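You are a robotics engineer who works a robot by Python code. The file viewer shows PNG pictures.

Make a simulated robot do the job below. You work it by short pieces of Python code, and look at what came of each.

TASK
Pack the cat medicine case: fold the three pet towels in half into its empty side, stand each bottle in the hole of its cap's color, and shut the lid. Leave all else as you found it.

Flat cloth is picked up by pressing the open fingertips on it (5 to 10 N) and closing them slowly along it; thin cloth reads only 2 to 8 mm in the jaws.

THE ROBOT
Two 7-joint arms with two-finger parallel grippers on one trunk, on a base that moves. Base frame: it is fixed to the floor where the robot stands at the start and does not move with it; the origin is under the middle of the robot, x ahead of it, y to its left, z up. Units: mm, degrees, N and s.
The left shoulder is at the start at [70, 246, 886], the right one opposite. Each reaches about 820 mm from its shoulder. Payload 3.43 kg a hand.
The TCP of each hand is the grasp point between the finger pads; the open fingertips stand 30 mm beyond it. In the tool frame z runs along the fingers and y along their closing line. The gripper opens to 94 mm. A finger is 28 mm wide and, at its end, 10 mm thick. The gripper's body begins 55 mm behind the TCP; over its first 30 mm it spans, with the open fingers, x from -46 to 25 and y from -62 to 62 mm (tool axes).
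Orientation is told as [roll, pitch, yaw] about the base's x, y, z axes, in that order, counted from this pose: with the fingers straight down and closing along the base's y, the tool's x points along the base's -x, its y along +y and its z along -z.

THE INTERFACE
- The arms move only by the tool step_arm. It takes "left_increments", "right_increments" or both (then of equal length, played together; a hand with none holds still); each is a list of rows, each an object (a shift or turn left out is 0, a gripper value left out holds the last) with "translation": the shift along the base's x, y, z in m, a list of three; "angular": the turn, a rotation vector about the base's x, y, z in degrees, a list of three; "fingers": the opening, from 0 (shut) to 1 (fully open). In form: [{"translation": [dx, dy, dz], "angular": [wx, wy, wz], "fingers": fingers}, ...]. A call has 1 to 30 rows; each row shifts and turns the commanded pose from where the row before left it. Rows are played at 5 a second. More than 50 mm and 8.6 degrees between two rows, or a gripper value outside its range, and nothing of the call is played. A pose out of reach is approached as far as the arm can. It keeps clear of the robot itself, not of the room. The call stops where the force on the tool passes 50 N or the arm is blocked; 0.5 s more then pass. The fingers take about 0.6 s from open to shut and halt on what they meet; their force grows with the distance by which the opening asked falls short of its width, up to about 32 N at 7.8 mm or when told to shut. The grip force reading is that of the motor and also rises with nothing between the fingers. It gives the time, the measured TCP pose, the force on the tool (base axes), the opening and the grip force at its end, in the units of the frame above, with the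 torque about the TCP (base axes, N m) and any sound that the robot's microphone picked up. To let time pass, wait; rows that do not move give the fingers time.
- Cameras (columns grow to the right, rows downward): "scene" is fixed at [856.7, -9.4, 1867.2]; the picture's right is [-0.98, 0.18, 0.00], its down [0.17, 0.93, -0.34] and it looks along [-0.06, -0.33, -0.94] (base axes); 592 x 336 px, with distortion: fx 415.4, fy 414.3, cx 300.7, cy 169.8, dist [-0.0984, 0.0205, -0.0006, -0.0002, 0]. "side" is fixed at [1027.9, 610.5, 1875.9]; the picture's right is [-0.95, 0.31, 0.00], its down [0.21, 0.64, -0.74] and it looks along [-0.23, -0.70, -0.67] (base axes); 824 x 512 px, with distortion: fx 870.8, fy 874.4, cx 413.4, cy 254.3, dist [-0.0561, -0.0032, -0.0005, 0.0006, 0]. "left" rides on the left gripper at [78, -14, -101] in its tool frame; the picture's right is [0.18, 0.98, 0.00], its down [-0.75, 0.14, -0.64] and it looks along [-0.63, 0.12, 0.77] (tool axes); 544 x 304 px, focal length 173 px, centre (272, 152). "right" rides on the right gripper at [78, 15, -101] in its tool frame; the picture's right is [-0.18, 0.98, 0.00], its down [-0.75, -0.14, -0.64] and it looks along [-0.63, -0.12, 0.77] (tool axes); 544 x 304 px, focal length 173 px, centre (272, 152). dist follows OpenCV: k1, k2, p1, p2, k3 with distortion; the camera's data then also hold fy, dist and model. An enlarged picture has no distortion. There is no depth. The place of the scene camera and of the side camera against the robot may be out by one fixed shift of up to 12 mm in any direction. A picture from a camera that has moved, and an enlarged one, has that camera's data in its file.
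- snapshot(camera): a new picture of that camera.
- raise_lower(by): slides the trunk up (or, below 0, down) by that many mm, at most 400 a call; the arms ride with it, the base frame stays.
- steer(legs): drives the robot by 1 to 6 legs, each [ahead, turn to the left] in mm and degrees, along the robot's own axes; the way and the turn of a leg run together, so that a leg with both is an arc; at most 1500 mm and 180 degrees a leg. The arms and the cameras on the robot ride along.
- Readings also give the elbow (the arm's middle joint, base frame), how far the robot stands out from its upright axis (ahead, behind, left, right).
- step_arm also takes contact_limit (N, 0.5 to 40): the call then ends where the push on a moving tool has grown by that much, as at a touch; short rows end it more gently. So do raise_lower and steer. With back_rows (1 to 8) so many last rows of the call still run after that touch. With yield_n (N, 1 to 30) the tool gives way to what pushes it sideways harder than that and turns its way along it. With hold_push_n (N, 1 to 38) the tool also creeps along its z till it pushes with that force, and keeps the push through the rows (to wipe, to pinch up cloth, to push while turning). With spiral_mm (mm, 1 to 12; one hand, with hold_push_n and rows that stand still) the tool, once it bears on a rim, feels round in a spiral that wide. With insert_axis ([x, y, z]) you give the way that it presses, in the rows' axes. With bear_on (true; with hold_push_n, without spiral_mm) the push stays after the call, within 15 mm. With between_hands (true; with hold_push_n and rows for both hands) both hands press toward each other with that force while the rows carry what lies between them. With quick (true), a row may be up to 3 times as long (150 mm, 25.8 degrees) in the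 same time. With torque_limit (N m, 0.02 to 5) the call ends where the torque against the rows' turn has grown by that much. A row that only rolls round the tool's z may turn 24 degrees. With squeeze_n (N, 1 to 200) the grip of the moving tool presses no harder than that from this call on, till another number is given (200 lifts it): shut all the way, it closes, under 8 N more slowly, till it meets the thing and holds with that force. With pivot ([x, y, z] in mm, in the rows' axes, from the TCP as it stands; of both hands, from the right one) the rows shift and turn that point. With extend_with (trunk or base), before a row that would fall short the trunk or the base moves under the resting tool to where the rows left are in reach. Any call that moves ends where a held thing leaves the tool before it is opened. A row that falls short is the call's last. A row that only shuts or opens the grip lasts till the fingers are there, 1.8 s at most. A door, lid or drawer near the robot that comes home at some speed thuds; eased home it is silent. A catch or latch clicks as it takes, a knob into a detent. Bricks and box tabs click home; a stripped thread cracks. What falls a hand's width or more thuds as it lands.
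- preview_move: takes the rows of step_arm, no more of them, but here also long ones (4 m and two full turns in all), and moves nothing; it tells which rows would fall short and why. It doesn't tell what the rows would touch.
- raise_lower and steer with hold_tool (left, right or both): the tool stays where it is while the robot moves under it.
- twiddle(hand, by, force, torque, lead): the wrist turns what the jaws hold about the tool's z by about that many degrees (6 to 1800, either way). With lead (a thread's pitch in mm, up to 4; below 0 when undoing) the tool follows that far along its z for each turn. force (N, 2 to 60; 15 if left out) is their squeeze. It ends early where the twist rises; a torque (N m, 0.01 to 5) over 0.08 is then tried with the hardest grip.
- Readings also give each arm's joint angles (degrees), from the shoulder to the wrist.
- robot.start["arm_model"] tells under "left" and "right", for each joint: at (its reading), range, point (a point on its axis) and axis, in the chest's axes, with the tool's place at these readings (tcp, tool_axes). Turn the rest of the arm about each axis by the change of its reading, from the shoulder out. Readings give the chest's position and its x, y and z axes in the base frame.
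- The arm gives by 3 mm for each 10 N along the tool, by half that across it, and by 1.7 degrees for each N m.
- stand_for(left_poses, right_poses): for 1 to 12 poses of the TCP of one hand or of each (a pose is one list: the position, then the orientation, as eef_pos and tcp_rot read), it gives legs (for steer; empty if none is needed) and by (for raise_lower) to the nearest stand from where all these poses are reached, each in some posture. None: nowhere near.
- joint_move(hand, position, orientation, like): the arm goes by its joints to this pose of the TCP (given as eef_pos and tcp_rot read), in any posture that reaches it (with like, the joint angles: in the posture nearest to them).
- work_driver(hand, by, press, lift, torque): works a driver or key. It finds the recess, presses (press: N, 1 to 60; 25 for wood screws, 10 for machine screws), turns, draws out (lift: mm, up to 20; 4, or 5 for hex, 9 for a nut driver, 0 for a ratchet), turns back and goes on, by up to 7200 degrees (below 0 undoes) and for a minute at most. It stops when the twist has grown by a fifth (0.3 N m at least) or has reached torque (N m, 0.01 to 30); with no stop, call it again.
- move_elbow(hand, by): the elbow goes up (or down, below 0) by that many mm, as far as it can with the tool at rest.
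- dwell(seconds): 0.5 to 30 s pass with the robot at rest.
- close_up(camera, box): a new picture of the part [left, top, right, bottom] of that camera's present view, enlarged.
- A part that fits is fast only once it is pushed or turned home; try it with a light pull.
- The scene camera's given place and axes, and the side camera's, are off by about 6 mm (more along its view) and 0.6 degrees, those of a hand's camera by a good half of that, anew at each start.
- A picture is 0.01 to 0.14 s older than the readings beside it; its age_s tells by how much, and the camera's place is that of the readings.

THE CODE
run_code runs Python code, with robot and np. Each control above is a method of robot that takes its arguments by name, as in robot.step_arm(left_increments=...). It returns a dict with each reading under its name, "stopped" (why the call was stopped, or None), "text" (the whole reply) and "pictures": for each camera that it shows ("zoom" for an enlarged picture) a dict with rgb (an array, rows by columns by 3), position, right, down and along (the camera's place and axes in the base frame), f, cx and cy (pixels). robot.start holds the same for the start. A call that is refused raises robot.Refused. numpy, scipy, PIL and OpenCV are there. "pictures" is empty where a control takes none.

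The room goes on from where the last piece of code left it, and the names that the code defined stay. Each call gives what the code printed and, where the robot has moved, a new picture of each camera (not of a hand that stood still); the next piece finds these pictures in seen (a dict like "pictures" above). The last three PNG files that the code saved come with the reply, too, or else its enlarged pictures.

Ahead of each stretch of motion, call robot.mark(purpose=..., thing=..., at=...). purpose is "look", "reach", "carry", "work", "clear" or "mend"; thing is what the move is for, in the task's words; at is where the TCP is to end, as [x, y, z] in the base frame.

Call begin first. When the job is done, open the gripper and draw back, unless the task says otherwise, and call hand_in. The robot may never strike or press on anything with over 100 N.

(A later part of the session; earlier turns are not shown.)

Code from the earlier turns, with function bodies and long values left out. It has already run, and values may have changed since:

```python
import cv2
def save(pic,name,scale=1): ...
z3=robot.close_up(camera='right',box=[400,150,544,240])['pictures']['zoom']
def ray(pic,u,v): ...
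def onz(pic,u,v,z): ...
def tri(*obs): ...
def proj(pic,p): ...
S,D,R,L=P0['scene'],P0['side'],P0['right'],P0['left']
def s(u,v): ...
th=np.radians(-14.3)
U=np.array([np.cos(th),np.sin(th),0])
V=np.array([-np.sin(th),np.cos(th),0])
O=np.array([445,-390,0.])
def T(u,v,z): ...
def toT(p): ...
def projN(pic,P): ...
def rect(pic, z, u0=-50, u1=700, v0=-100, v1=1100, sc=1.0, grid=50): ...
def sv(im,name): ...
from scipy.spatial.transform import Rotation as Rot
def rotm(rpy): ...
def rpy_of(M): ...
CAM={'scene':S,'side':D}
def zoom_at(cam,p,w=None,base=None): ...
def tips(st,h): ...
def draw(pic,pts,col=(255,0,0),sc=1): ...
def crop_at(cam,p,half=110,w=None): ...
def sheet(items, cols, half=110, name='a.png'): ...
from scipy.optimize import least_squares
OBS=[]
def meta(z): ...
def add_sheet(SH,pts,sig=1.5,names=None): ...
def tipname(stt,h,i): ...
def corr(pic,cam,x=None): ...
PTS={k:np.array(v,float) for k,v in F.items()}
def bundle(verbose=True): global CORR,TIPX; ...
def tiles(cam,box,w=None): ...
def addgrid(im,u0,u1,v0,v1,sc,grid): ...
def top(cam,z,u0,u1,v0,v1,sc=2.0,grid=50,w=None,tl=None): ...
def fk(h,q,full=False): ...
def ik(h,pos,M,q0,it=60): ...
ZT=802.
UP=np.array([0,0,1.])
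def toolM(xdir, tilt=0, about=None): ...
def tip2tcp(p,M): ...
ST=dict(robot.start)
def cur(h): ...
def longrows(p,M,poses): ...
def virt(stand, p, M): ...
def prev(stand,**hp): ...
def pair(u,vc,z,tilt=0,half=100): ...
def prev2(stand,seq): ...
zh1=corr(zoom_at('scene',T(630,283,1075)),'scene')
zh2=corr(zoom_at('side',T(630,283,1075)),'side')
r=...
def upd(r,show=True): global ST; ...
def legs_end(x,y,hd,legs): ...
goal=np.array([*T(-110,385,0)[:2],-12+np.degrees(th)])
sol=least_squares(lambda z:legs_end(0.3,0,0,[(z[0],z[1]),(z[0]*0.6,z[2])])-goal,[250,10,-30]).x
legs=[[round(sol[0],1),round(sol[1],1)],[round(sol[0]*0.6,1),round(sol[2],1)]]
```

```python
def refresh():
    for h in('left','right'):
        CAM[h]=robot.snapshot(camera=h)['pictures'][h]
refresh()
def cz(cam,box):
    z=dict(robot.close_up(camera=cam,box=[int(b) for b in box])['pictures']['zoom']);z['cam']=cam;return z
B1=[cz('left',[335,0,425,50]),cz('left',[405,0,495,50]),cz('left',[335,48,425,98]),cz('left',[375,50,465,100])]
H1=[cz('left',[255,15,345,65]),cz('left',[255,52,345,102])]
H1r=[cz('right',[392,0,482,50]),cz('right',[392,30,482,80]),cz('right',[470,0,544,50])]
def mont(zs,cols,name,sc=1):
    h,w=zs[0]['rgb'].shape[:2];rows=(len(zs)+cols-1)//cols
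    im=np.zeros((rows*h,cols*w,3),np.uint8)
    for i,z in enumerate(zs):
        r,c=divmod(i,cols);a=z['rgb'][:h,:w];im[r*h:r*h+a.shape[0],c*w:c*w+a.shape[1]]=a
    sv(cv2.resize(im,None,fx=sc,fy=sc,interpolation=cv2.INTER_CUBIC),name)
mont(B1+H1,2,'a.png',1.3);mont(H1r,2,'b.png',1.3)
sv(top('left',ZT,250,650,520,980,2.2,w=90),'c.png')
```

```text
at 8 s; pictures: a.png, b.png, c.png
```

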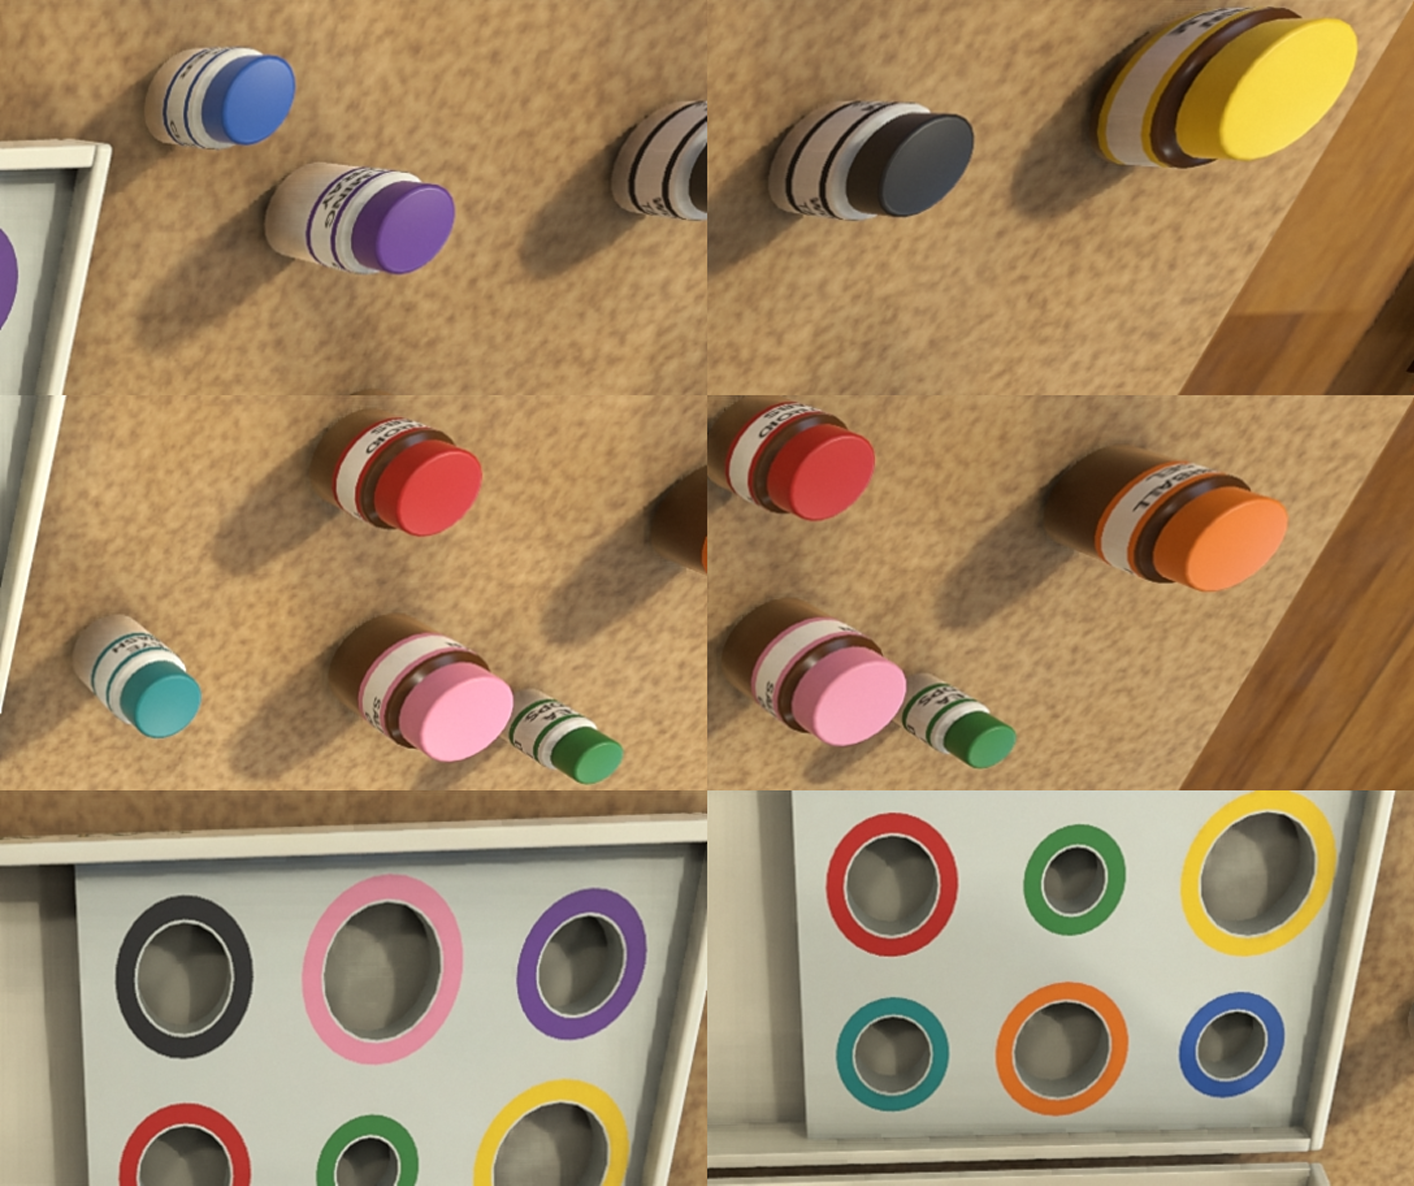

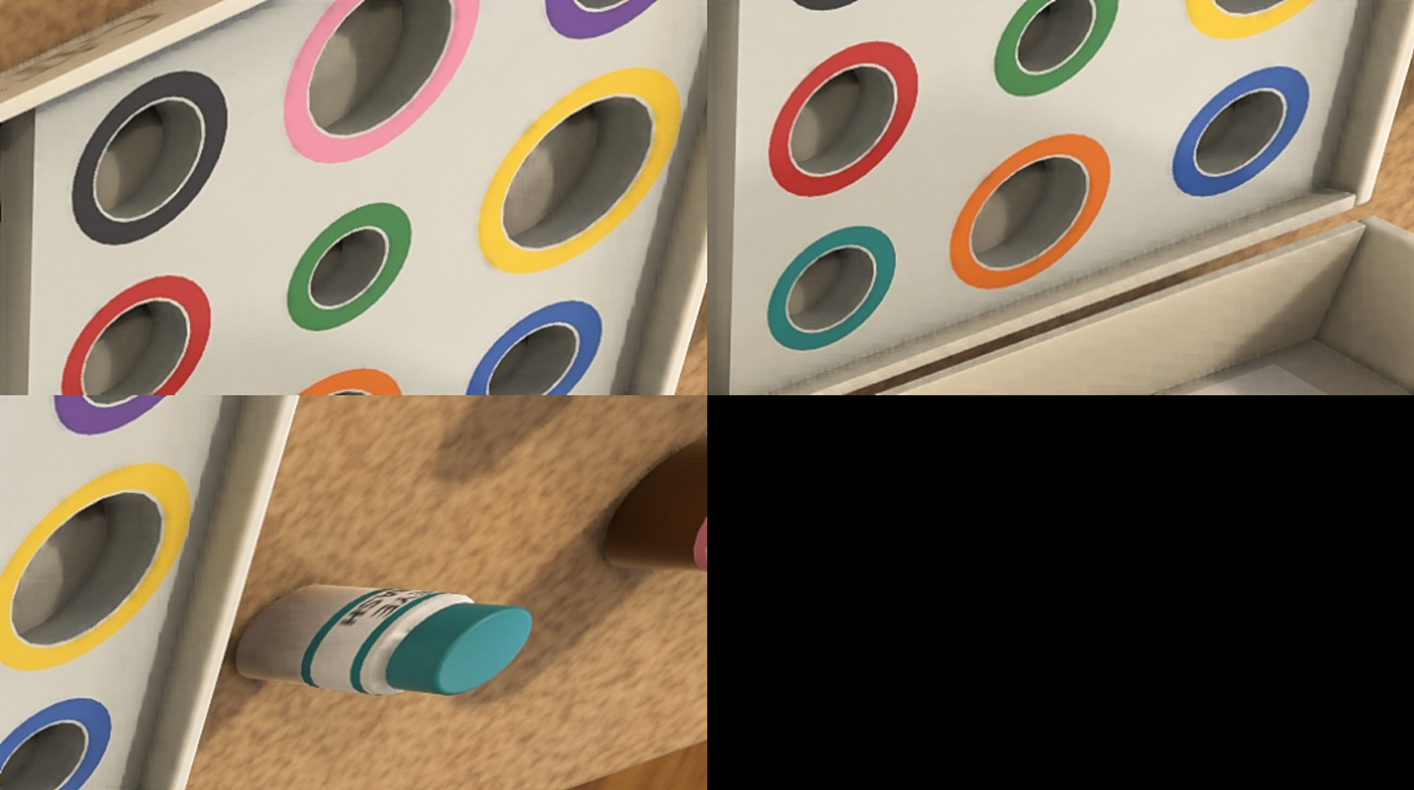

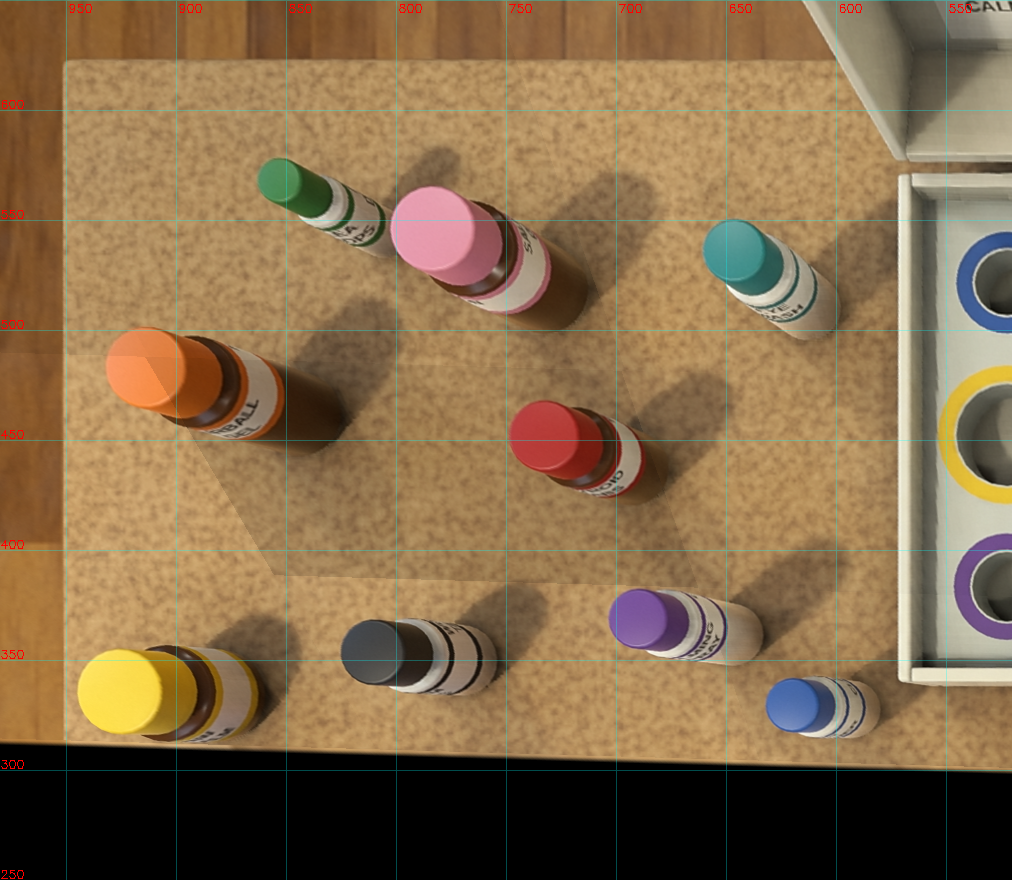

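```python
HOLE0={'black':(380,373,35),'pink':(380,444,42),'purple':(380,515,30),'red':(445,373,36),'green':(445,444,24),'yellow':(445,515,44),'teal':(510,373,32),'orange':(510,444,40),'blue':(510,515,28)}
from scipy.ndimage import map_coordinates
def fit_circle(P):
    c=P.mean(0);r=np.linalg.norm(P-c,axis=1).mean()
    s_=least_squares(lambda x:np.linalg.norm(P-x[:2],axis=1)-x[2],[*c,r],loss='cauchy',f_scale=0.25)
    return s_.x,np.mean(np.abs(s_.fun)<0.4)
def edge_circle(pic,c,r,z,dr=3.0,n=72,iters=2,angs=None):
    # pic corrected; c=(u,v); finds the strongest colour edge near radius r on plane z
    im=cv2.GaussianBlur(np.asarray(pic['rgb']).astype(np.float32),(0,0),0.8);H,W=im.shape[:2]
    for it in range(iters):
        rs=np.arange(r-dr,r+dr,0.1);P=[]
        for a in (np.linspace(0,2*np.pi,n,endpoint=False) if angs is None else angs):
            uu=c[0]+rs*np.cos(a);vv=c[1]+rs*np.sin(a)
            X,Y=projN(pic,O+uu[:,None]*U+vv[:,None]*V+UP*z)
            if X.min()<2 or Y.min()<2 or X.max()>W-3 or Y.max()>H-3: continue
            pr=np.stack([map_coordinates(im[...,k],[Y-0.5,X-0.5],order=1) for k in range(3)],1)
            g=np.linalg.norm(pr[6:]-pr[:-6],axis=1);i=np.argmax(g)+3
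            P.append((uu[i],vv[i]))
        if len(P)<n*0.6 and angs is None: return None
        x,q=fit_circle(np.array(P));c=x[:2];r=x[2];dr=1.5
    return x,q
def add_holes(z,cam,names=None,sig=1.0,add=True):
    pc=corr(z,cam)
    for n,(u,v,d) in HOLE0.items():
        if names and n not in names: continue
        if 'h_'+n not in PTS: PTS['h_'+n]=T(u,v,841)
        u,v,zz=toT(PTS['h_'+n])
        o=edge_circle(pc,(u,v),d/2+7.5,zz,dr=4)
        if o is None or o[1]<0.7: continue
        x,q=o;px=proj(pc,T(x[0],x[1],zz));print(cam,n,x,round(q,2))
        if add: OBS.append((cam,meta(z),px[0],px[1],'h_'+n,sig))
for z in H1: add_holes(z,'left')
for z in H1r[:2]: add_holes(z,'right')
for cam in('scene','side'):
    for vv in(390,490):
        add_holes(zoom_at(cam,T(445,vv,841),w=CAM[cam]['rgb'].shape[1]/4.5),cam)
CAP0={'blue':(329,593,862),'purple':(361,647,875),'black':(348,768,865),'yellow':(331,876,855),'red':(436,692,870),'teal':(510,612,865),'pink':(517,730,880),'green':(542,803,865),'orange':(460,840,880)}
for n in CAP0: PTS['c_'+n]=T(*CAP0[n])
def addm(z,cam,n,x,y,sc=1,sig=2.0,tile=(544,304)):
    OBS.append((cam,meta(z),(x/sc)%tile[0],(y/sc)%tile[1],n,sig))
for i,n,x,y in[(0,'blue',258,99),(0,'purple',412,228),(1,'black',927,165),(1,'yellow',1285,89),(2,'red',435,491),(2,'teal',165,704),(2,'pink',462,715),(2,'green',596,759),(3,'orange',1235,543)]:
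    addm(B1[i],'left','c_'+n,x,y,1.3,1.5)
for n,x,y in[('yellow',393,125),('black',284,135),('orange',285,216),('purple',176,157),('red',162,189),('pink',154,235),('green',189,237)]:
    addm(z3,'right','c_'+n,x,y,1,1.5)
addm(H1r[2],'right','c_teal',485,651,1.3,1.5)
bundle()
```

```text
left black [378.9 370.9  24.5] 1.0
left pink [379.  441.5  28.5] 1.0
left purple [379.1 512.1  22.6] 1.0
left red [443.7 370.9  25.5] 1.0
left green [443.8 441.4  19.7] 1.0
left yellow [443.8 512.1  29.4] 0.95
left teal [508.4 370.8  23.6] 1.0
left orange [508.5 441.4  27.5] 1.0
left blue [508.5 512.   21.6] 1.0
scene pink [379.8 444.7  28.9] 1.0
scene red [445.1 373.1  25.8] 1.0
scene green [445.3 444.5  19.9] 1.0
scene teal [510.6 372.9  23.8] 1.0
scene orange [510.8 444.4  27.8] 1.0
scene black [379.7 373.3  24.7] 0.75
scene pink [379.8 444.6  28.8] 0.99
scene purple [380.  516.1  22.9] 1.0
scene red [445.1 372.9  25.8] 1.0
scene green [445.3 444.5  19.9] 1.0
scene yellow [445.5 515.9  29.7] 1.0
scene teal [510.6 372.8  23.9] 1.0
scene orange [510.8 444.3  27.8] 1.0
scene blue [511.  515.8  21.9] 1.0
scene [5.96, 4.78, 7.22, -0.05, 0.09, 0.06]
side [-1.65, 9.35, 0.2, 0.01, 0.4, 0.13]
left [8.12, 0.26, -1.04, 0.01, 0.12, 0.07]
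right [-1.11, 3.55, -2.83, 0.19, -0.14, 0.32]
tip [-0.3  0.7  0.1] rms 0.3438434827596581
cFR [ 982.6 -517.3  843.7] [552.4   9.5 843.7]
cNR [ 774.2 -464.1  842.8] [337.3   9.5 842.8]
c_black [974.3 271.7 856.9] [349.5 771.9 856.9]
c_blue [908.9 105.6 862.7] [327.1 594.8 862.7]
c_green [1169.4  256.1  860.8] [542.4 805.  860.8]
c_orange [1100.1  314.2  879.6] [460.9 844.2 879.6]
c_pink [1126.1  191.1  875. ] [516.5 731.4 875. ]
c_purple [954.7 148.5 880.1] [360.9 647.8 880.1]
c_red [1039.   173.6  866.6] [436.3 692.8 866.6]
c_teal [1089.9   77.4  873.7] [509.5 612.2 873.7]
c_yellow [985.5 380.8 852. ] [333.4 880.4 852. ]
gFL [ 797.6 -173.4  811.4] [288.2 297.  811.4]
gFR [ 734.7 -423.7  804.6] [289.1  39.  804.6]
gNL [ 535.6 -101.   805.4] [ 16.4 302.4 805.4]
gNR [ 471.5 -352.8  804.9] [ 16.5  42.6 804.9]
h_black [ 905.  -123.2  828.9] [379.9 372.1 828.9]
h_blue [1069.1  -16.5  828.8] [512.5 516.1 828.8]
h_green [987.  -69.9 829. ] [446.2 444.1 829. ]
h_orange [1051.1  -86.4  828.8] [512.4 443.9 828.8]
h_pink [923.  -53.4 829. ] [380.  444.2 829. ]
h_purple [941.   16.5 828.6] [380.2 516.4 828.6]
h_red [ 969.  -139.8  829.5] [446.  371.9 829.5]
h_teal [1033.2 -156.3  829. ] [512.2 371.7 829. ]
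h_yellow [1005.   -0.  829.] [446.3 516.2 829. ]
wFR [ 806.9 -126.8  804.7] [285.6 344.4 804.7]
wNL [618.8 202.8 804.5] [ 22.  617.3 804.5]
wNR [545.6 -47.2 804. ] [ 12.8 357.  804. ]
at 8 s; pictures: 113_zoom.png, 114_zoom.png, 115_zoom.png
```

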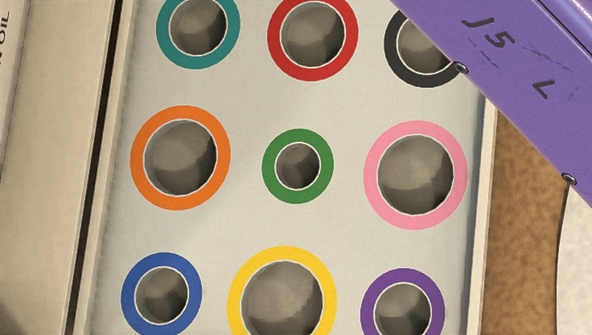

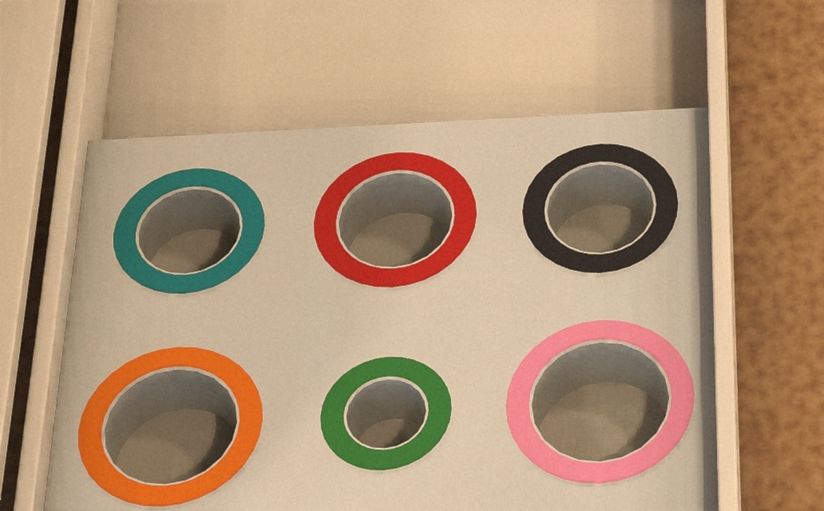

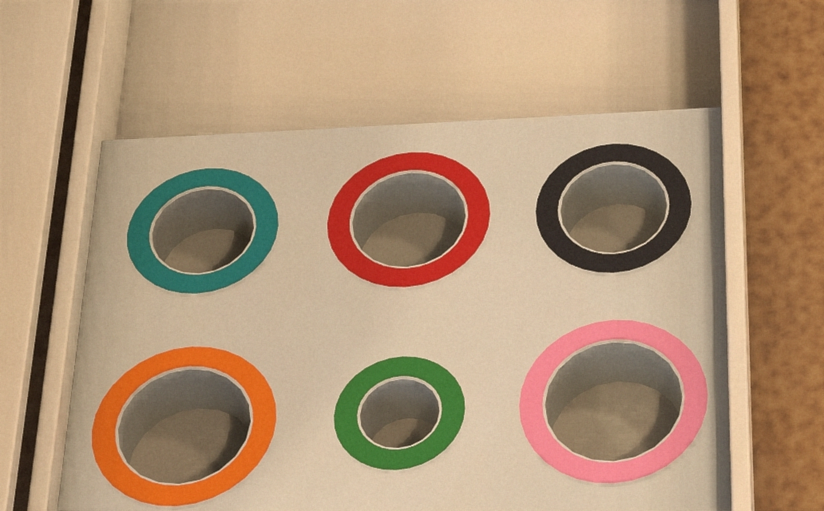

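```python
for z in H1r[:2]: add_holes(z,'right')
add_holes(zoom_at('side',T(445,400,829),w=824/4.5),'side')
bundle(False)
for n in HOLE0: print(n,toT(PTS['h_'+n]))
from scipy.interpolate import PchipInterpolator
from scipy.spatial.transform import Slerp
def plan(ways,step=40.,astep=6.5,nmin=3,ease=True,n=None):
    """ways: {hand:[(pos,M,opening mm or None),...]} equal length; smooth path from the present pose"""
    K=len(next(iter(ways.values())));W={}
    for h,w in ways.items():
        p,M=CMD.get(h) or cur(h);W[h]=[(p,M,FING[h])]
        for p2,M2,f in w: W[h].append((np.array(p2,float),M2,W[h][-1][2] if f is None else f))
    seg=[max(max(np.linalg.norm(W[h][i+1][0]-W[h][i][0])/step,np.degrees(Rot.from_matrix(W[h][i+1][1]@W[h][i][1].T).magnitude())/astep,0.3) for h in W) for i in range(K)]
    s_=np.concatenate([[0],np.cumsum(seg)])
    N=n or max(nmin,int(np.ceil(s_[-1]+(2 if ease else 0))))
    while True:
        wts=np.ones(N)
        if ease and N>=4: wts[0]=wts[-1]=0.35;wts[1]=wts[-2]=0.75
        t=np.minimum(np.cumsum(wts)/wts.sum(),1)*s_[-1];out={};ok=True
        for h in W:
            P=PchipInterpolator(s_,np.array([w[0] for w in W[h]]))(t)
            Ms=Slerp(s_,Rot.from_matrix(np.array([w[1] for w in W[h]])))(t).as_matrix()
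            fs=np.interp(t,s_,[w[2] for w in W[h]])
            rows=longrows(W[h][0][0],W[h][0][1],list(zip(P,Ms)))
            f0=W[h][0][2]
            for r,f in zip(rows,fs):
                if abs(f-f0)>1e-6 and (abs(f-f0)>=3.2 or any(abs(f-w[2])<1e-6 for w in W[h])): r['fingers']=float(np.clip(f/94,0,1));f0=f
                if np.linalg.norm(r['translation'])>0.049 or np.linalg.norm(r['angular'])>8.4: ok=False
            out[h+'_increments']=rows
        if ok: return out,{h:W[h][-1] for h in W}
        N+=1
CMD={};FING={'left':94.,'right':94.}
def go(ways,dry=False,check=True,show=True,step=40.,astep=6.5,nmin=3,ease=True,n=None,**kw):
    a,end=plan(ways,step,astep,nmin,ease,n);N=len(next(iter(a.values())))
    if check and N<=30:
        t=robot.preview_move(**a)['text']
        if dry or not t.startswith('every row'):
            print('PREVIEW',N,t);return None
    if dry: print('N',N);return None
    for i in range(0,N,30):
        r=robot.step_arm(**{k:v[i:i+30] for k,v in a.items()},**kw)
        if r['stopped']: break
    upd(r,show)
    for h in end: FING[h]=end[h][2]
    return r
def both(seq,**kw):
    # seq: (u,vc,ztip,opening,[half],[tilt])
    w={'left':[],'right':[]}
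    for a in seq:
        u,vc,z,f=a[:4];half=a[4] if len(a)>4 else 100;tilt=a[5] if len(a)>5 else 0
        l,r=pair(u,vc,z,tilt,half);w['left'].append((*l,f));w['right'].append((*r,f))
    return go(w,**kw)
robot.mark(purpose='reach',thing='green pet towel',at=T(156,170,836).tolist())
r=both([(175,170,920,50),(156,170,822,50)],step=45,astep=8)
```

```text
right black [380.  371.6  25. ] 1.0
right pink [380.1 443.5  29.1] 1.0
right red [445.7 371.1  26. ] 1.0
right green [446.1 443.4  20.1] 1.0
right yellow [446.4 515.4  30. ] 0.93
right blue [512.5 515.4  22.1] 1.0
right red [445.8 371.1  26. ] 1.0
right green [446.2 443.4  20.1] 1.0
right teal [512.  371.3  24. ] 1.0
right orange [512.3 443.4  28. ] 1.0
right blue [512.5 515.4  22.1] 1.0
side black [380.3 371.1  25.1] 1.0
side pink [380.5 443.3  29.1] 1.0
side red [446.3 371.3  26.1] 1.0
side green [446.6 443.   20.1] 1.0
side teal [512.5 370.6  24.1] 1.0
side orange [512.8 442.6  28.1] 1.0
black [379.4 372.2 829.8]
pink [379.6 444.2 829.8]
purple [379.8 516.3 829.4]
red [445.4 372.  829.7]
green [445.6 444.  829.8]
yellow [445.8 516.1 829.7]
teal [511.4 371.8 829.7]
orange [511.6 443.9 829.8]
blue [511.8 516.  829.7]
stopped: None | t 11.7
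  left tcpT [155.4 271.2 851.9] tipT [155.3 271.1 821.9] rot [-0.3, -0.1, -104.4] F [0.0, 0.2, -0.4] w 49.0 g 0.0 q [133.0, -9.0, 57.5, 118.3, -43.9, -48.6, 33.7] elb [ 219.1  500.6 1280. ]
  right tcpT [156.2  70.5 852.7] tipT [156.2  70.5 822.7] rot [0.0, 0.0, 75.7] F [-0.3, -0.1, 0.1] w 49.0 g 0.0 q [130.4, 79.7, 36.0, 143.8, 55.4, 91.1, 112.4] elb [ -76.9 -155.8 1126. ]
  base [ -98.2  390.8 1099.4] -12.3
   ["left joints allow a turn about the tool's z of: [240.0, -40.0]", "right joints allow a turn about the tool's z of: [60.0, -290.0]"]
at 12 s; pictures: scene, right, left, side, 116_zoom.png
```

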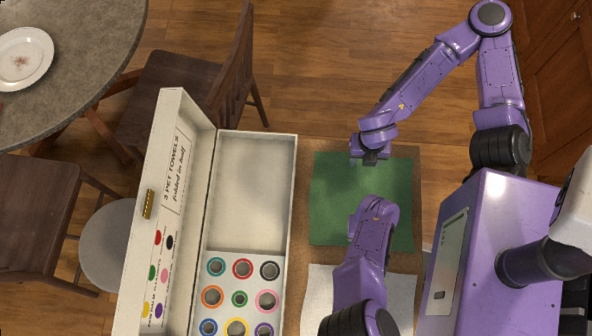

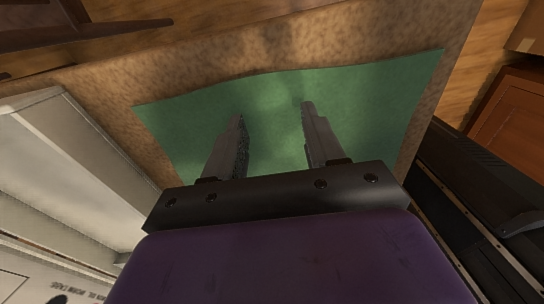

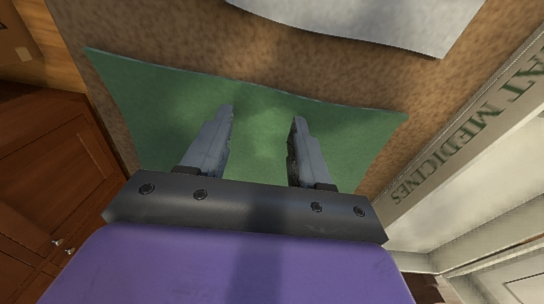

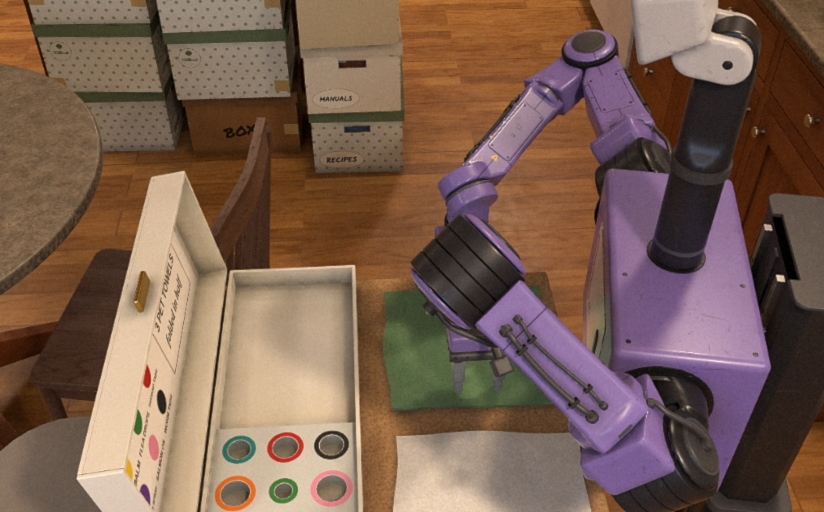

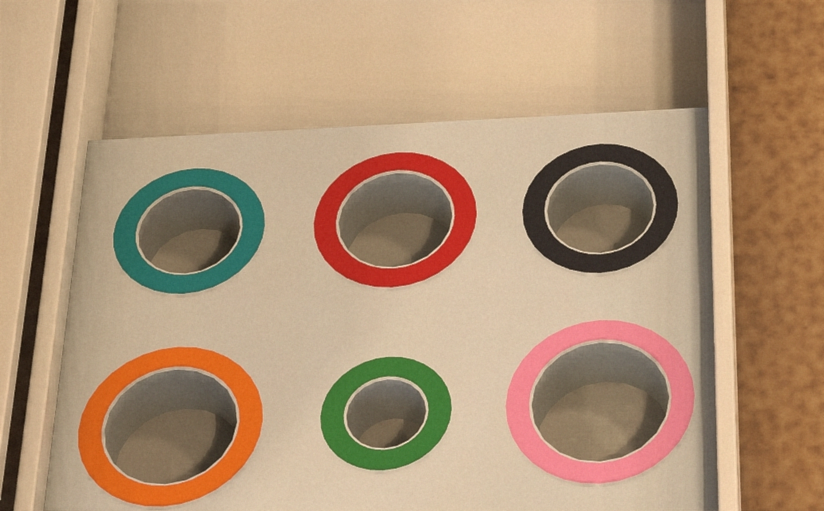

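```python
r=both([(153,170,802,50)],n=4,ease=False,contact_limit=4)
def pinch(push=7,seq=(50,50,44,38,32,26,20,14,7,0,0,0)):
    rows=[{'fingers':f/94} for f in seq]
    r=upd(robot.step_arm(left_increments=rows,right_increments=rows,hold_push_n=push))
    FING['left']=FING['right']=0.
    return r
if r is not None:
    robot.mark(purpose='work',thing='green pet towel',at=T(153,170,833).tolist())
    pinch()
```

```text
stopped: stopped in row 4 (right hand): the force on the tool changed by as much as was asked; the commanded pose now lies on the row's line, as far along as the tool got | t 13.4
  left tcpT [153.7 270.  834.8] tipT [153.8 270.  804.8] rot [0.3, -0.1, -104.4] F [0.4, 0.7, 1.9] w 49.0 g 0.0 q [131.4, -11.5, 56.1, 117.5, -47.2, -46.5, 35.7] elb [ 219.2  488.3 1271. ]
  right tcpT [153.1  70.7 834.6] tipT [153.1  70.6 804.6] rot [-0.1, 0.1, 75.7] F [0.1, -0.3, 2.5] w 49.0 g 0.3 q [127.7, 79.1, 34.4, 143.4, 53.2, 87.7, 114.7] elb [ -73.7 -156.  1124. ]
  base [ -98.2  390.8 1099.5] -12.3
   ["left joints allow a turn about the tool's z of: [240.0, -20.0]", "right joints allow a turn about the tool's z of: [60.0, -300.0]", "stopped in row 4 (right hand): the force on the tool changed by as much as was asked; the commanded pose now lies on the row's line, as far along as the tool got"]
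stopped: None | t 21.7
  left tcpT [152.9 269.5 833.8] tipT [152.9 269.5 803.8] rot [0.0, 0.0, -104.3] F [0.8, 0.4, 7.9] w 6.4 g 6.6 q [131.2, -11.7, 56.0, 117.3, -46.8, -46.3, 35.2] elb [ 219.4  487.3 1271. ]
  right tcpT [152.6  71.1 833.8] tipT [152.6  71.1 803.8] rot [-0.1, 0.0, 75.6] F [-0.8, -1.1, 6.0] w 6.2 g 7.6 q [127.5, 79.0, 34.3, 143.4, 53.2, 87.5, 114.9] elb [ -73.7 -156.  1124. ]
  base [ -98.2  390.8 1099.6] -12.3
   ["left joints allow a turn about the tool's z of: [240.0, -20.0]", "right joints allow a turn about the tool's z of: [60.0, -300.0]"]
at 22 s; pictures: scene, right, left, side
```

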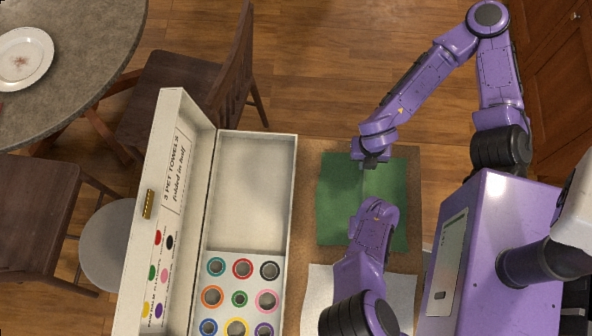

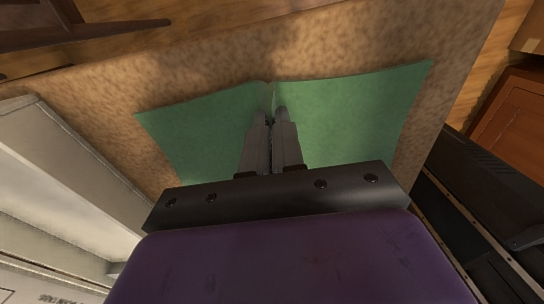

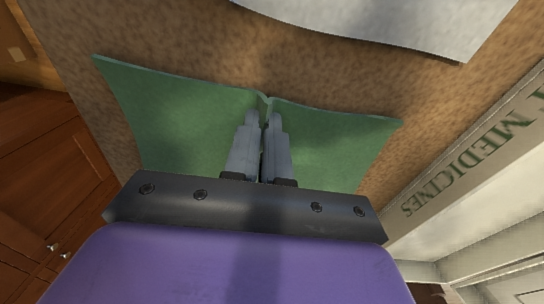

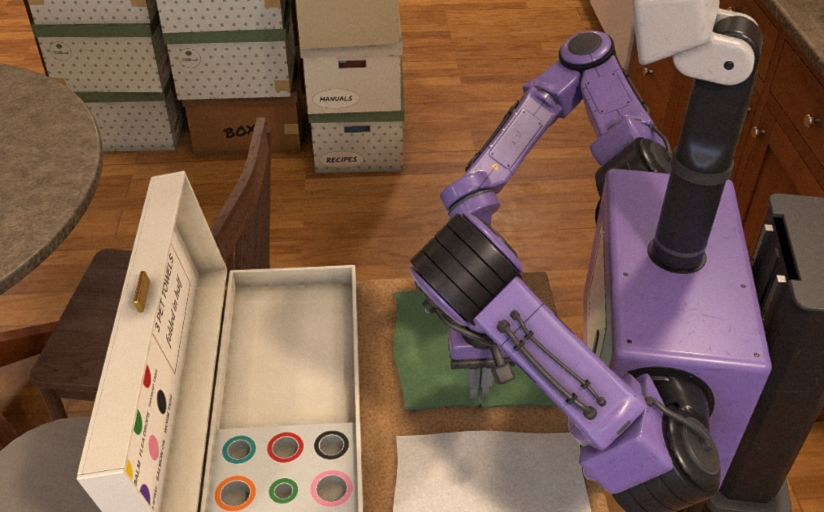

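```python
robot.mark(purpose='work',thing='green pet towel',at=T(260,174,965).tolist())
r=both([(160,170,850,0),(175,171,915,0),(250,174,940,0)],step=22)
refresh()
a=zoom_at('side',T(250,250,870),w=280);b=zoom_at('scene',T(250,170,870),w=220)
save(a,'a.png',1.3);save(b,'b.png',1.5)
mont([cz('left',[170,20,370,190]),cz('right',[170,20,370,190])],2,'c.png',1.3)
```

```text
stopped: None | t 24.4
  left tcpT [250.6 274.4 966.9] tipT [250.7 274.4 936.9] rot [0.2, 0.0, -104.3] F [-1.1, -1.5, -1.0] w 6.0 g 5.9 q [135.2, 7.3, 61.6, 108.6, -28.5, -73.2, 21.6] elb [ 234.   579.8 1296. ]
  right tcpT [250.3  74.1 967.8] tipT [250.3  74.2 937.8] rot [0.0, -0.1, 75.7] F [-0.4, 1.2, -0.2] w 6.0 g 6.2 q [135.3, 61.2, 51.5, 124.8, 78.7, 97.3, 103.1] elb [ -12.3 -130.1 1200. ]
  base [ -98.2  390.8 1099.7] -12.3
   ["left joints allow a turn about the tool's z of: [260.0, -150.0]", "right joints allow a turn about the tool's z of: [70.0, -270.0]"]
at 26 s; pictures: scene, right, left, side, a.png, b.png, c.png
```

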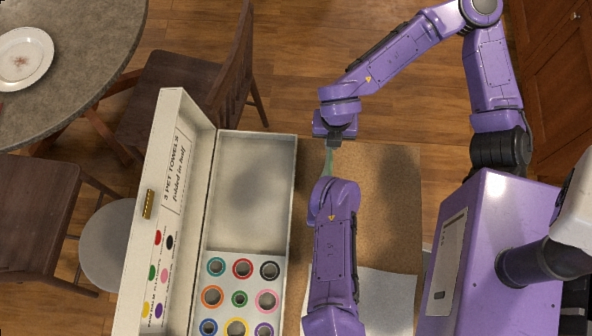

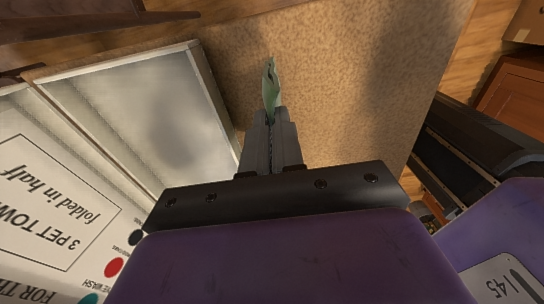

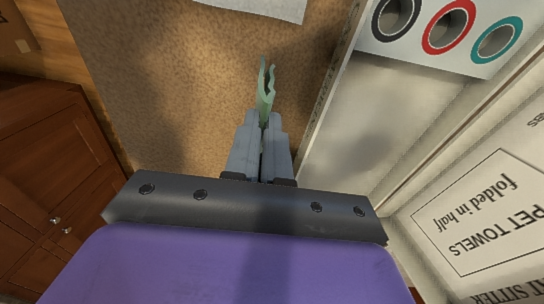

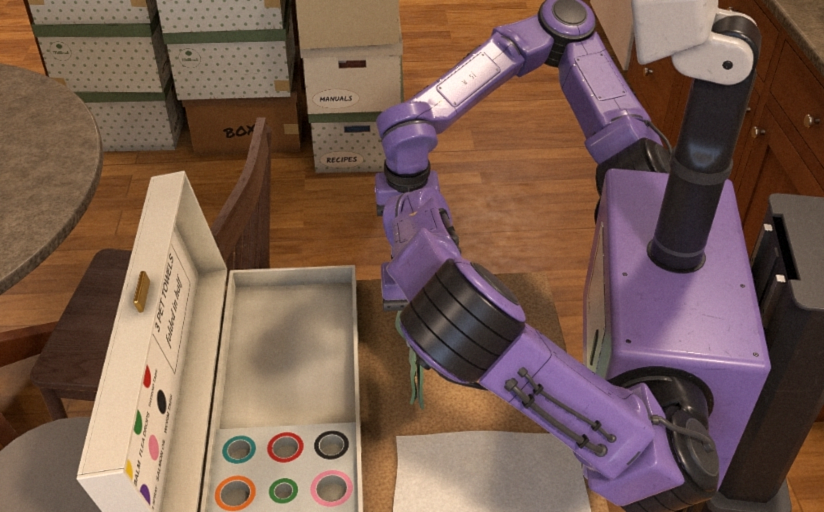

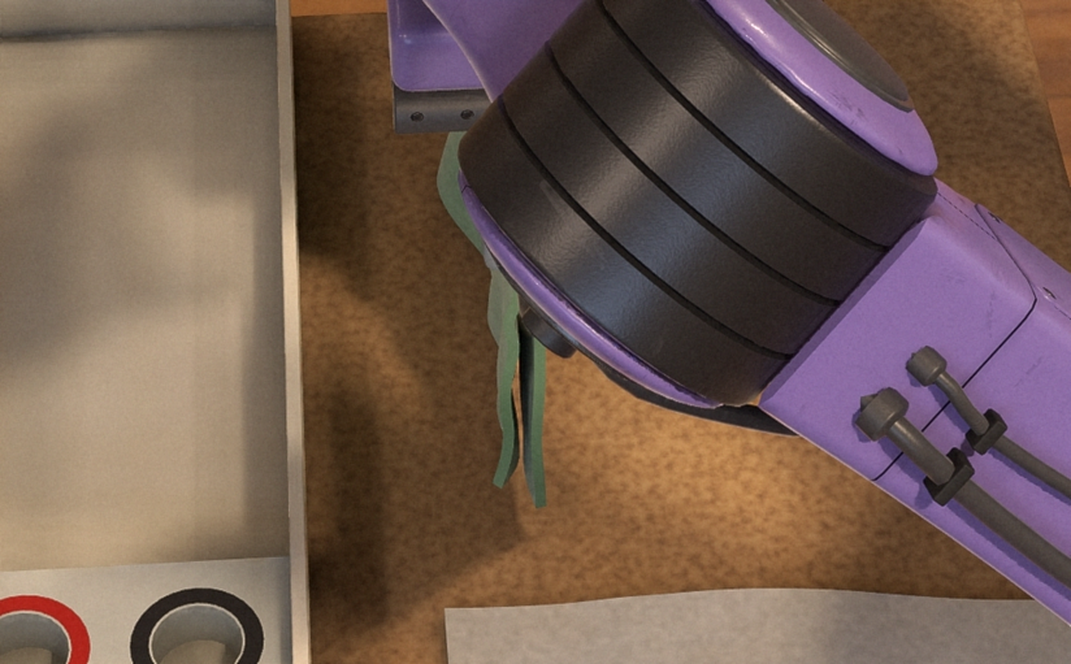

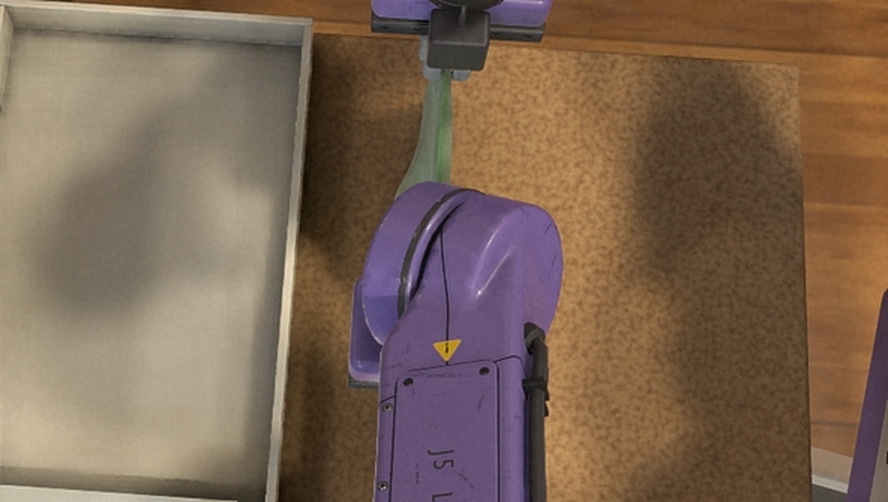

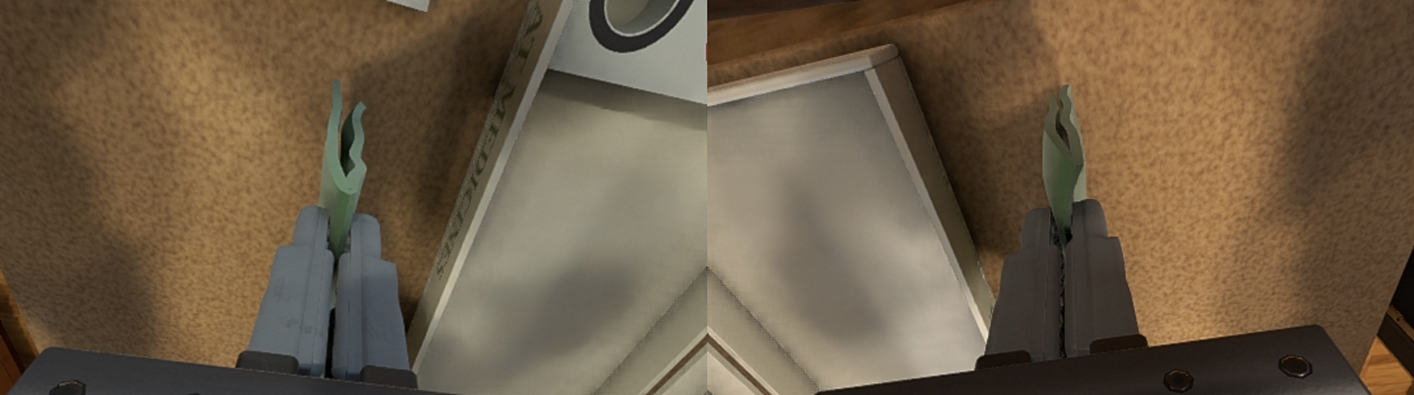

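```python
robot.mark(purpose='carry',thing='green pet towel',at=T(494,175,850).tolist())
r=both([(345,174,936,0),(420,174,897,0),(463,174,855,0),(494,174,820,0)],step=20)
refresh()
a=zoom_at('side',T(450,200,830),w=240);b=zoom_at('scene',T(450,170,830),w=220)
save(a,'a.png',1.3);save(b,'b.png',1.5)
mont([cz('left',[100,20,400,190]),cz('right',[150,20,450,190])],2,'c.png',1.3)
```

```text
stopped: None | t 30.0
  left tcpT [493.  273.7 850.9] tipT [492.9 273.7 820.9] rot [-0.1, 0.0, -104.3] F [-0.3, -0.6, 0.6] w 6.0 g 5.3 q [102.2, -1.3, 52.4, 53.1, -31.9, -82.1, -10.4] elb [ 294.7  524.  1143. ]
  right tcpT [493.5  73.6 850.1] tipT [493.5  73.6 820.1] rot [0.1, 0.0, 75.7] F [0.0, 0.7, 1.3] w 6.0 g 6.5 q [99.0, 18.6, 58.1, 53.9, 89.9, 86.3, 81.5] elb [ 176.8    6.9 1129. ]
  base [ -98.2  390.8 1099.6] -12.3
   ["left joints allow a turn about the tool's z of: [170.0, -200.0]", "right joints allow a turn about the tool's z of: [90.0, -250.0]"]
at 30 s; pictures: scene, right, left, side, a.png, b.png, c.png
```

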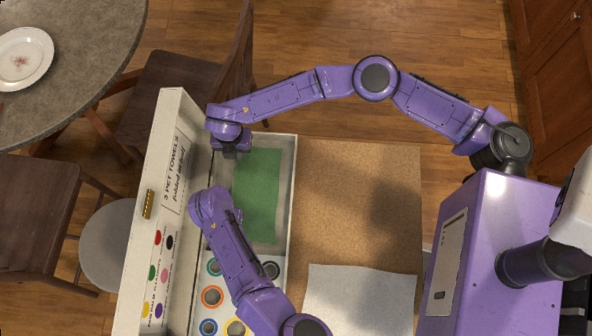

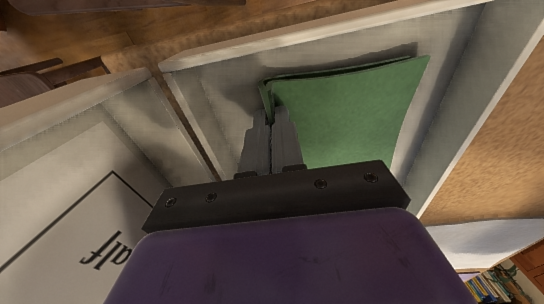

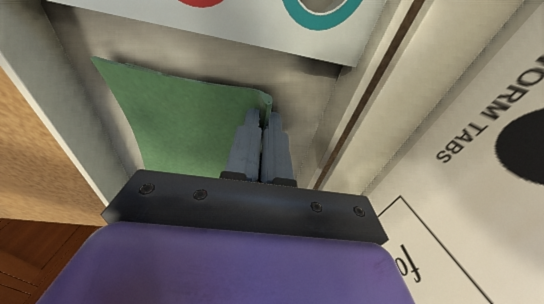

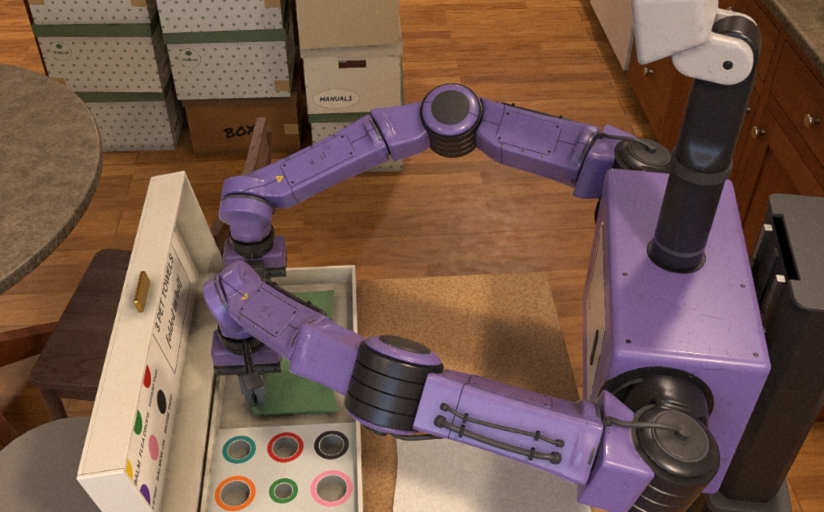

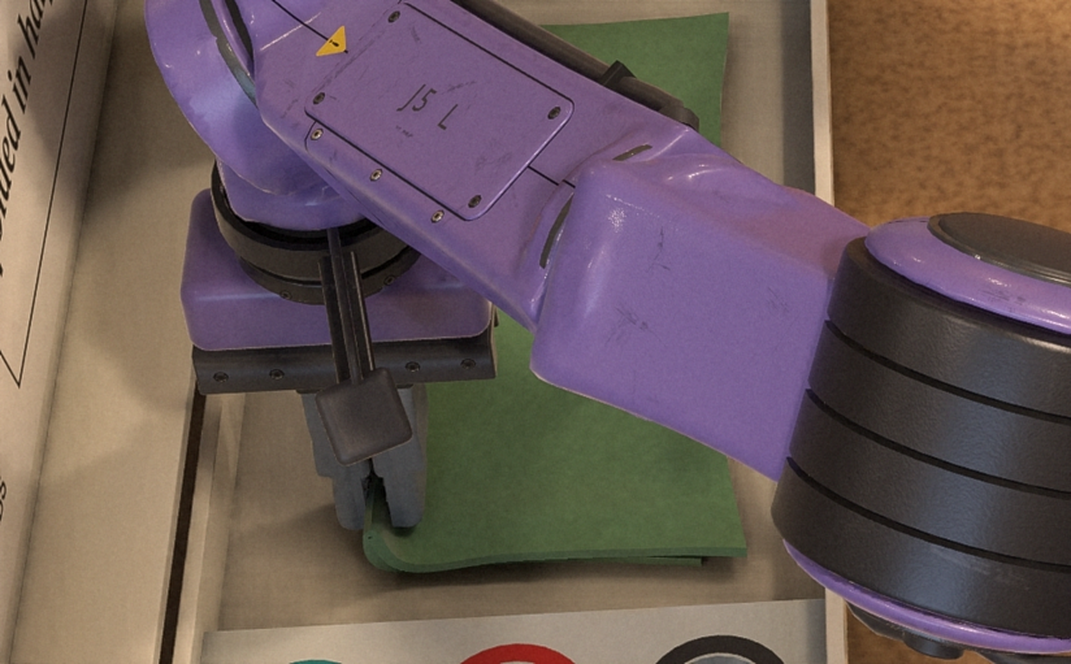

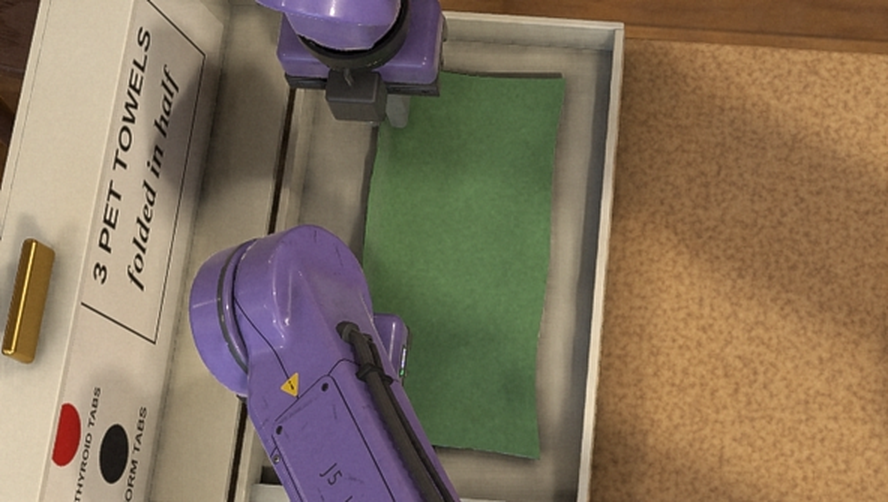

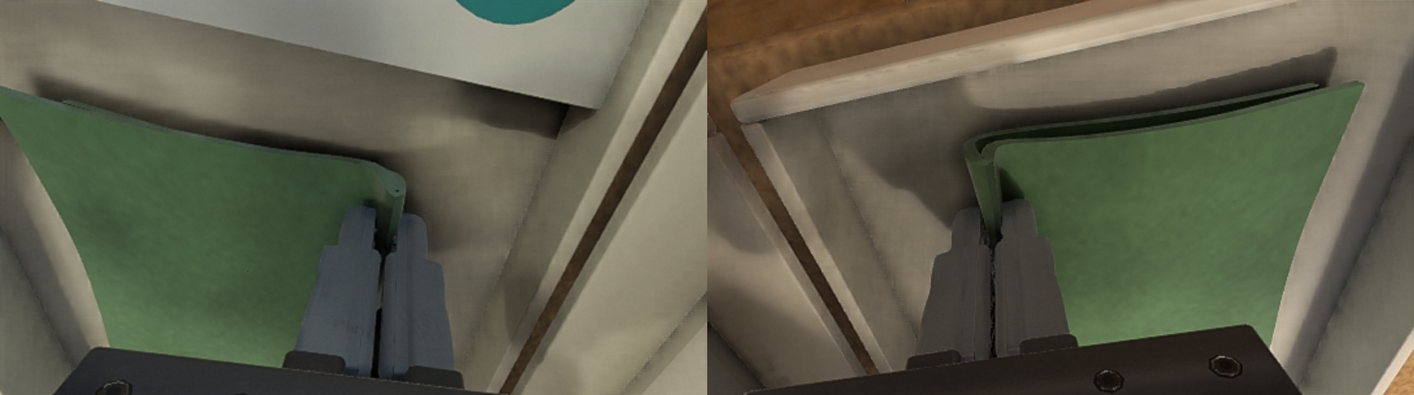

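```python
def base_now():
    x,y,hd=ST['robot x, y, heading'];t=toT([x,y,0]);return np.array([t[0],t[1],hd-np.degrees(th)])
def stand_after(legs):
    e=legs_end(*base_now(),legs);return (e[0],e[1],e[2],ST['chest position'][2])
def ways(seq,stand=None):
    w={'left':[],'right':[]}
    for a in seq:
        u,vc,z,f=a[:4];half=a[4] if len(a)>4 else 100
        for h,(p,M) in zip(('left','right'),pair(u,vc,z,0,half)):
            if stand is not None: p,M=virt(stand,p,M)
            w[h].append((p,M,f))
    return w
def cat(a,b): return {h:a[h]+b[h] for h in a}
legs=[[-40,25]];sw=stand_after(legs);print(sw)
w=cat(ways([(505,174,826,30),(503,174,865,36),(450,185,915,50)]),ways([(165,480,905,50)],sw))
print([toT(w[h][-1][0]) for h in w])
full=cat(w,ways([(148,480,804,50),(155,480,850,0),(175,480,915,0),(215,470,940,0)],sw))
print(robot.preview_move(**{h+'_increments':longrows(*cur(h),[(p,M) for p,M,f in full[h]]) for h in full})['text'])
robot.mark(purpose='clear',thing='green pet towel',at=T(503,174,895).tolist())
r=both([(505,174,823,30)],n=3,ease=False,show=False)
r=go({h:w[h][1:] for h in w},step=35)
if r is not None:
    robot.mark(purpose='reach',thing='white pet towel',at=T(148,480,835).tolist())
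    upd(robot.steer(legs=legs))
    refresh()
    sv(top('scene',815,320,570,0,350,3),'a.png');save(zoom_at('side',T(450,200,830),w=200),'b.png',1.3)
    sv(np.hstack([top('left',805,-10,330,470,680,2.5,w=200),top('right',805,-10,330,300,510,2.5,w=200)]),'c.png')
```

```text
(np.float64(-137.84248291080118), np.float64(390.62371573002576), np.float64(12.7), 1099.6)
[array([255.1, 432.7, 935. ]), array([170.6, 251.4, 935. ])]
every row is in reach
stopped: None | t 34.5
  left tcpT [255.3 432.6 935. ] tipT [255.4 432.4 905. ] rot [0.4, -0.1, -129.1] F [0.2, -0.3, -0.5] w 50.2 g 0.0 q [136.4, 39.8, 52.6, 135.1, -45.8, -75.8, -2.8] elb [ 230.2  740.8 1258. ]
  right tcpT [170.6 251.4 935.2] tipT [170.8 251.1 905.2] rot [-0.7, 0.4, 50.7] F [-0.3, -0.2, -0.2] w 50.8 g 0.0 q [122.9, 36.4, 69.1, 138.3, 82.7, 85.0, 172.2] elb [  95.3  -58.3 1225. ]
  base [ -98.2  390.8 1098.7] -12.3
   ["left joints allow a turn about the tool's z of: [220.0, -230.0]", "right joints allow a turn about the tool's z of: [0.0, -340.0]"]
stopped: None | t 36.3
  left tcpT [163.6 576.1 935.6] tipT [163.7 576.1 905.6] rot [0.3, 0.0, -104.4] F [-0.3, 0.2, 0.4] w 50.2 g 0.0 q [136.5, 39.6, 52.6, 134.9, -45.5, -75.9, -2.9] elb [  11.6  845.1 1259. ]
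  right tcpT [161.9 376.  934.7] tipT [162.2 375.9 904.7] rot [-0.6, 0.3, 75.5] F [-0.4, 0.0, 0.1] w 50.8 g 0.1 q [122.8, 36.5, 69.1, 138.4, 82.7, 85.0, 172.2] elb [ 223.3   63.1 1225. ]
  base [-138.2  389.6 1098.7] 12.3
at 36 s; pictures: scene, right, left, side, a.png, b.png, c.png
```

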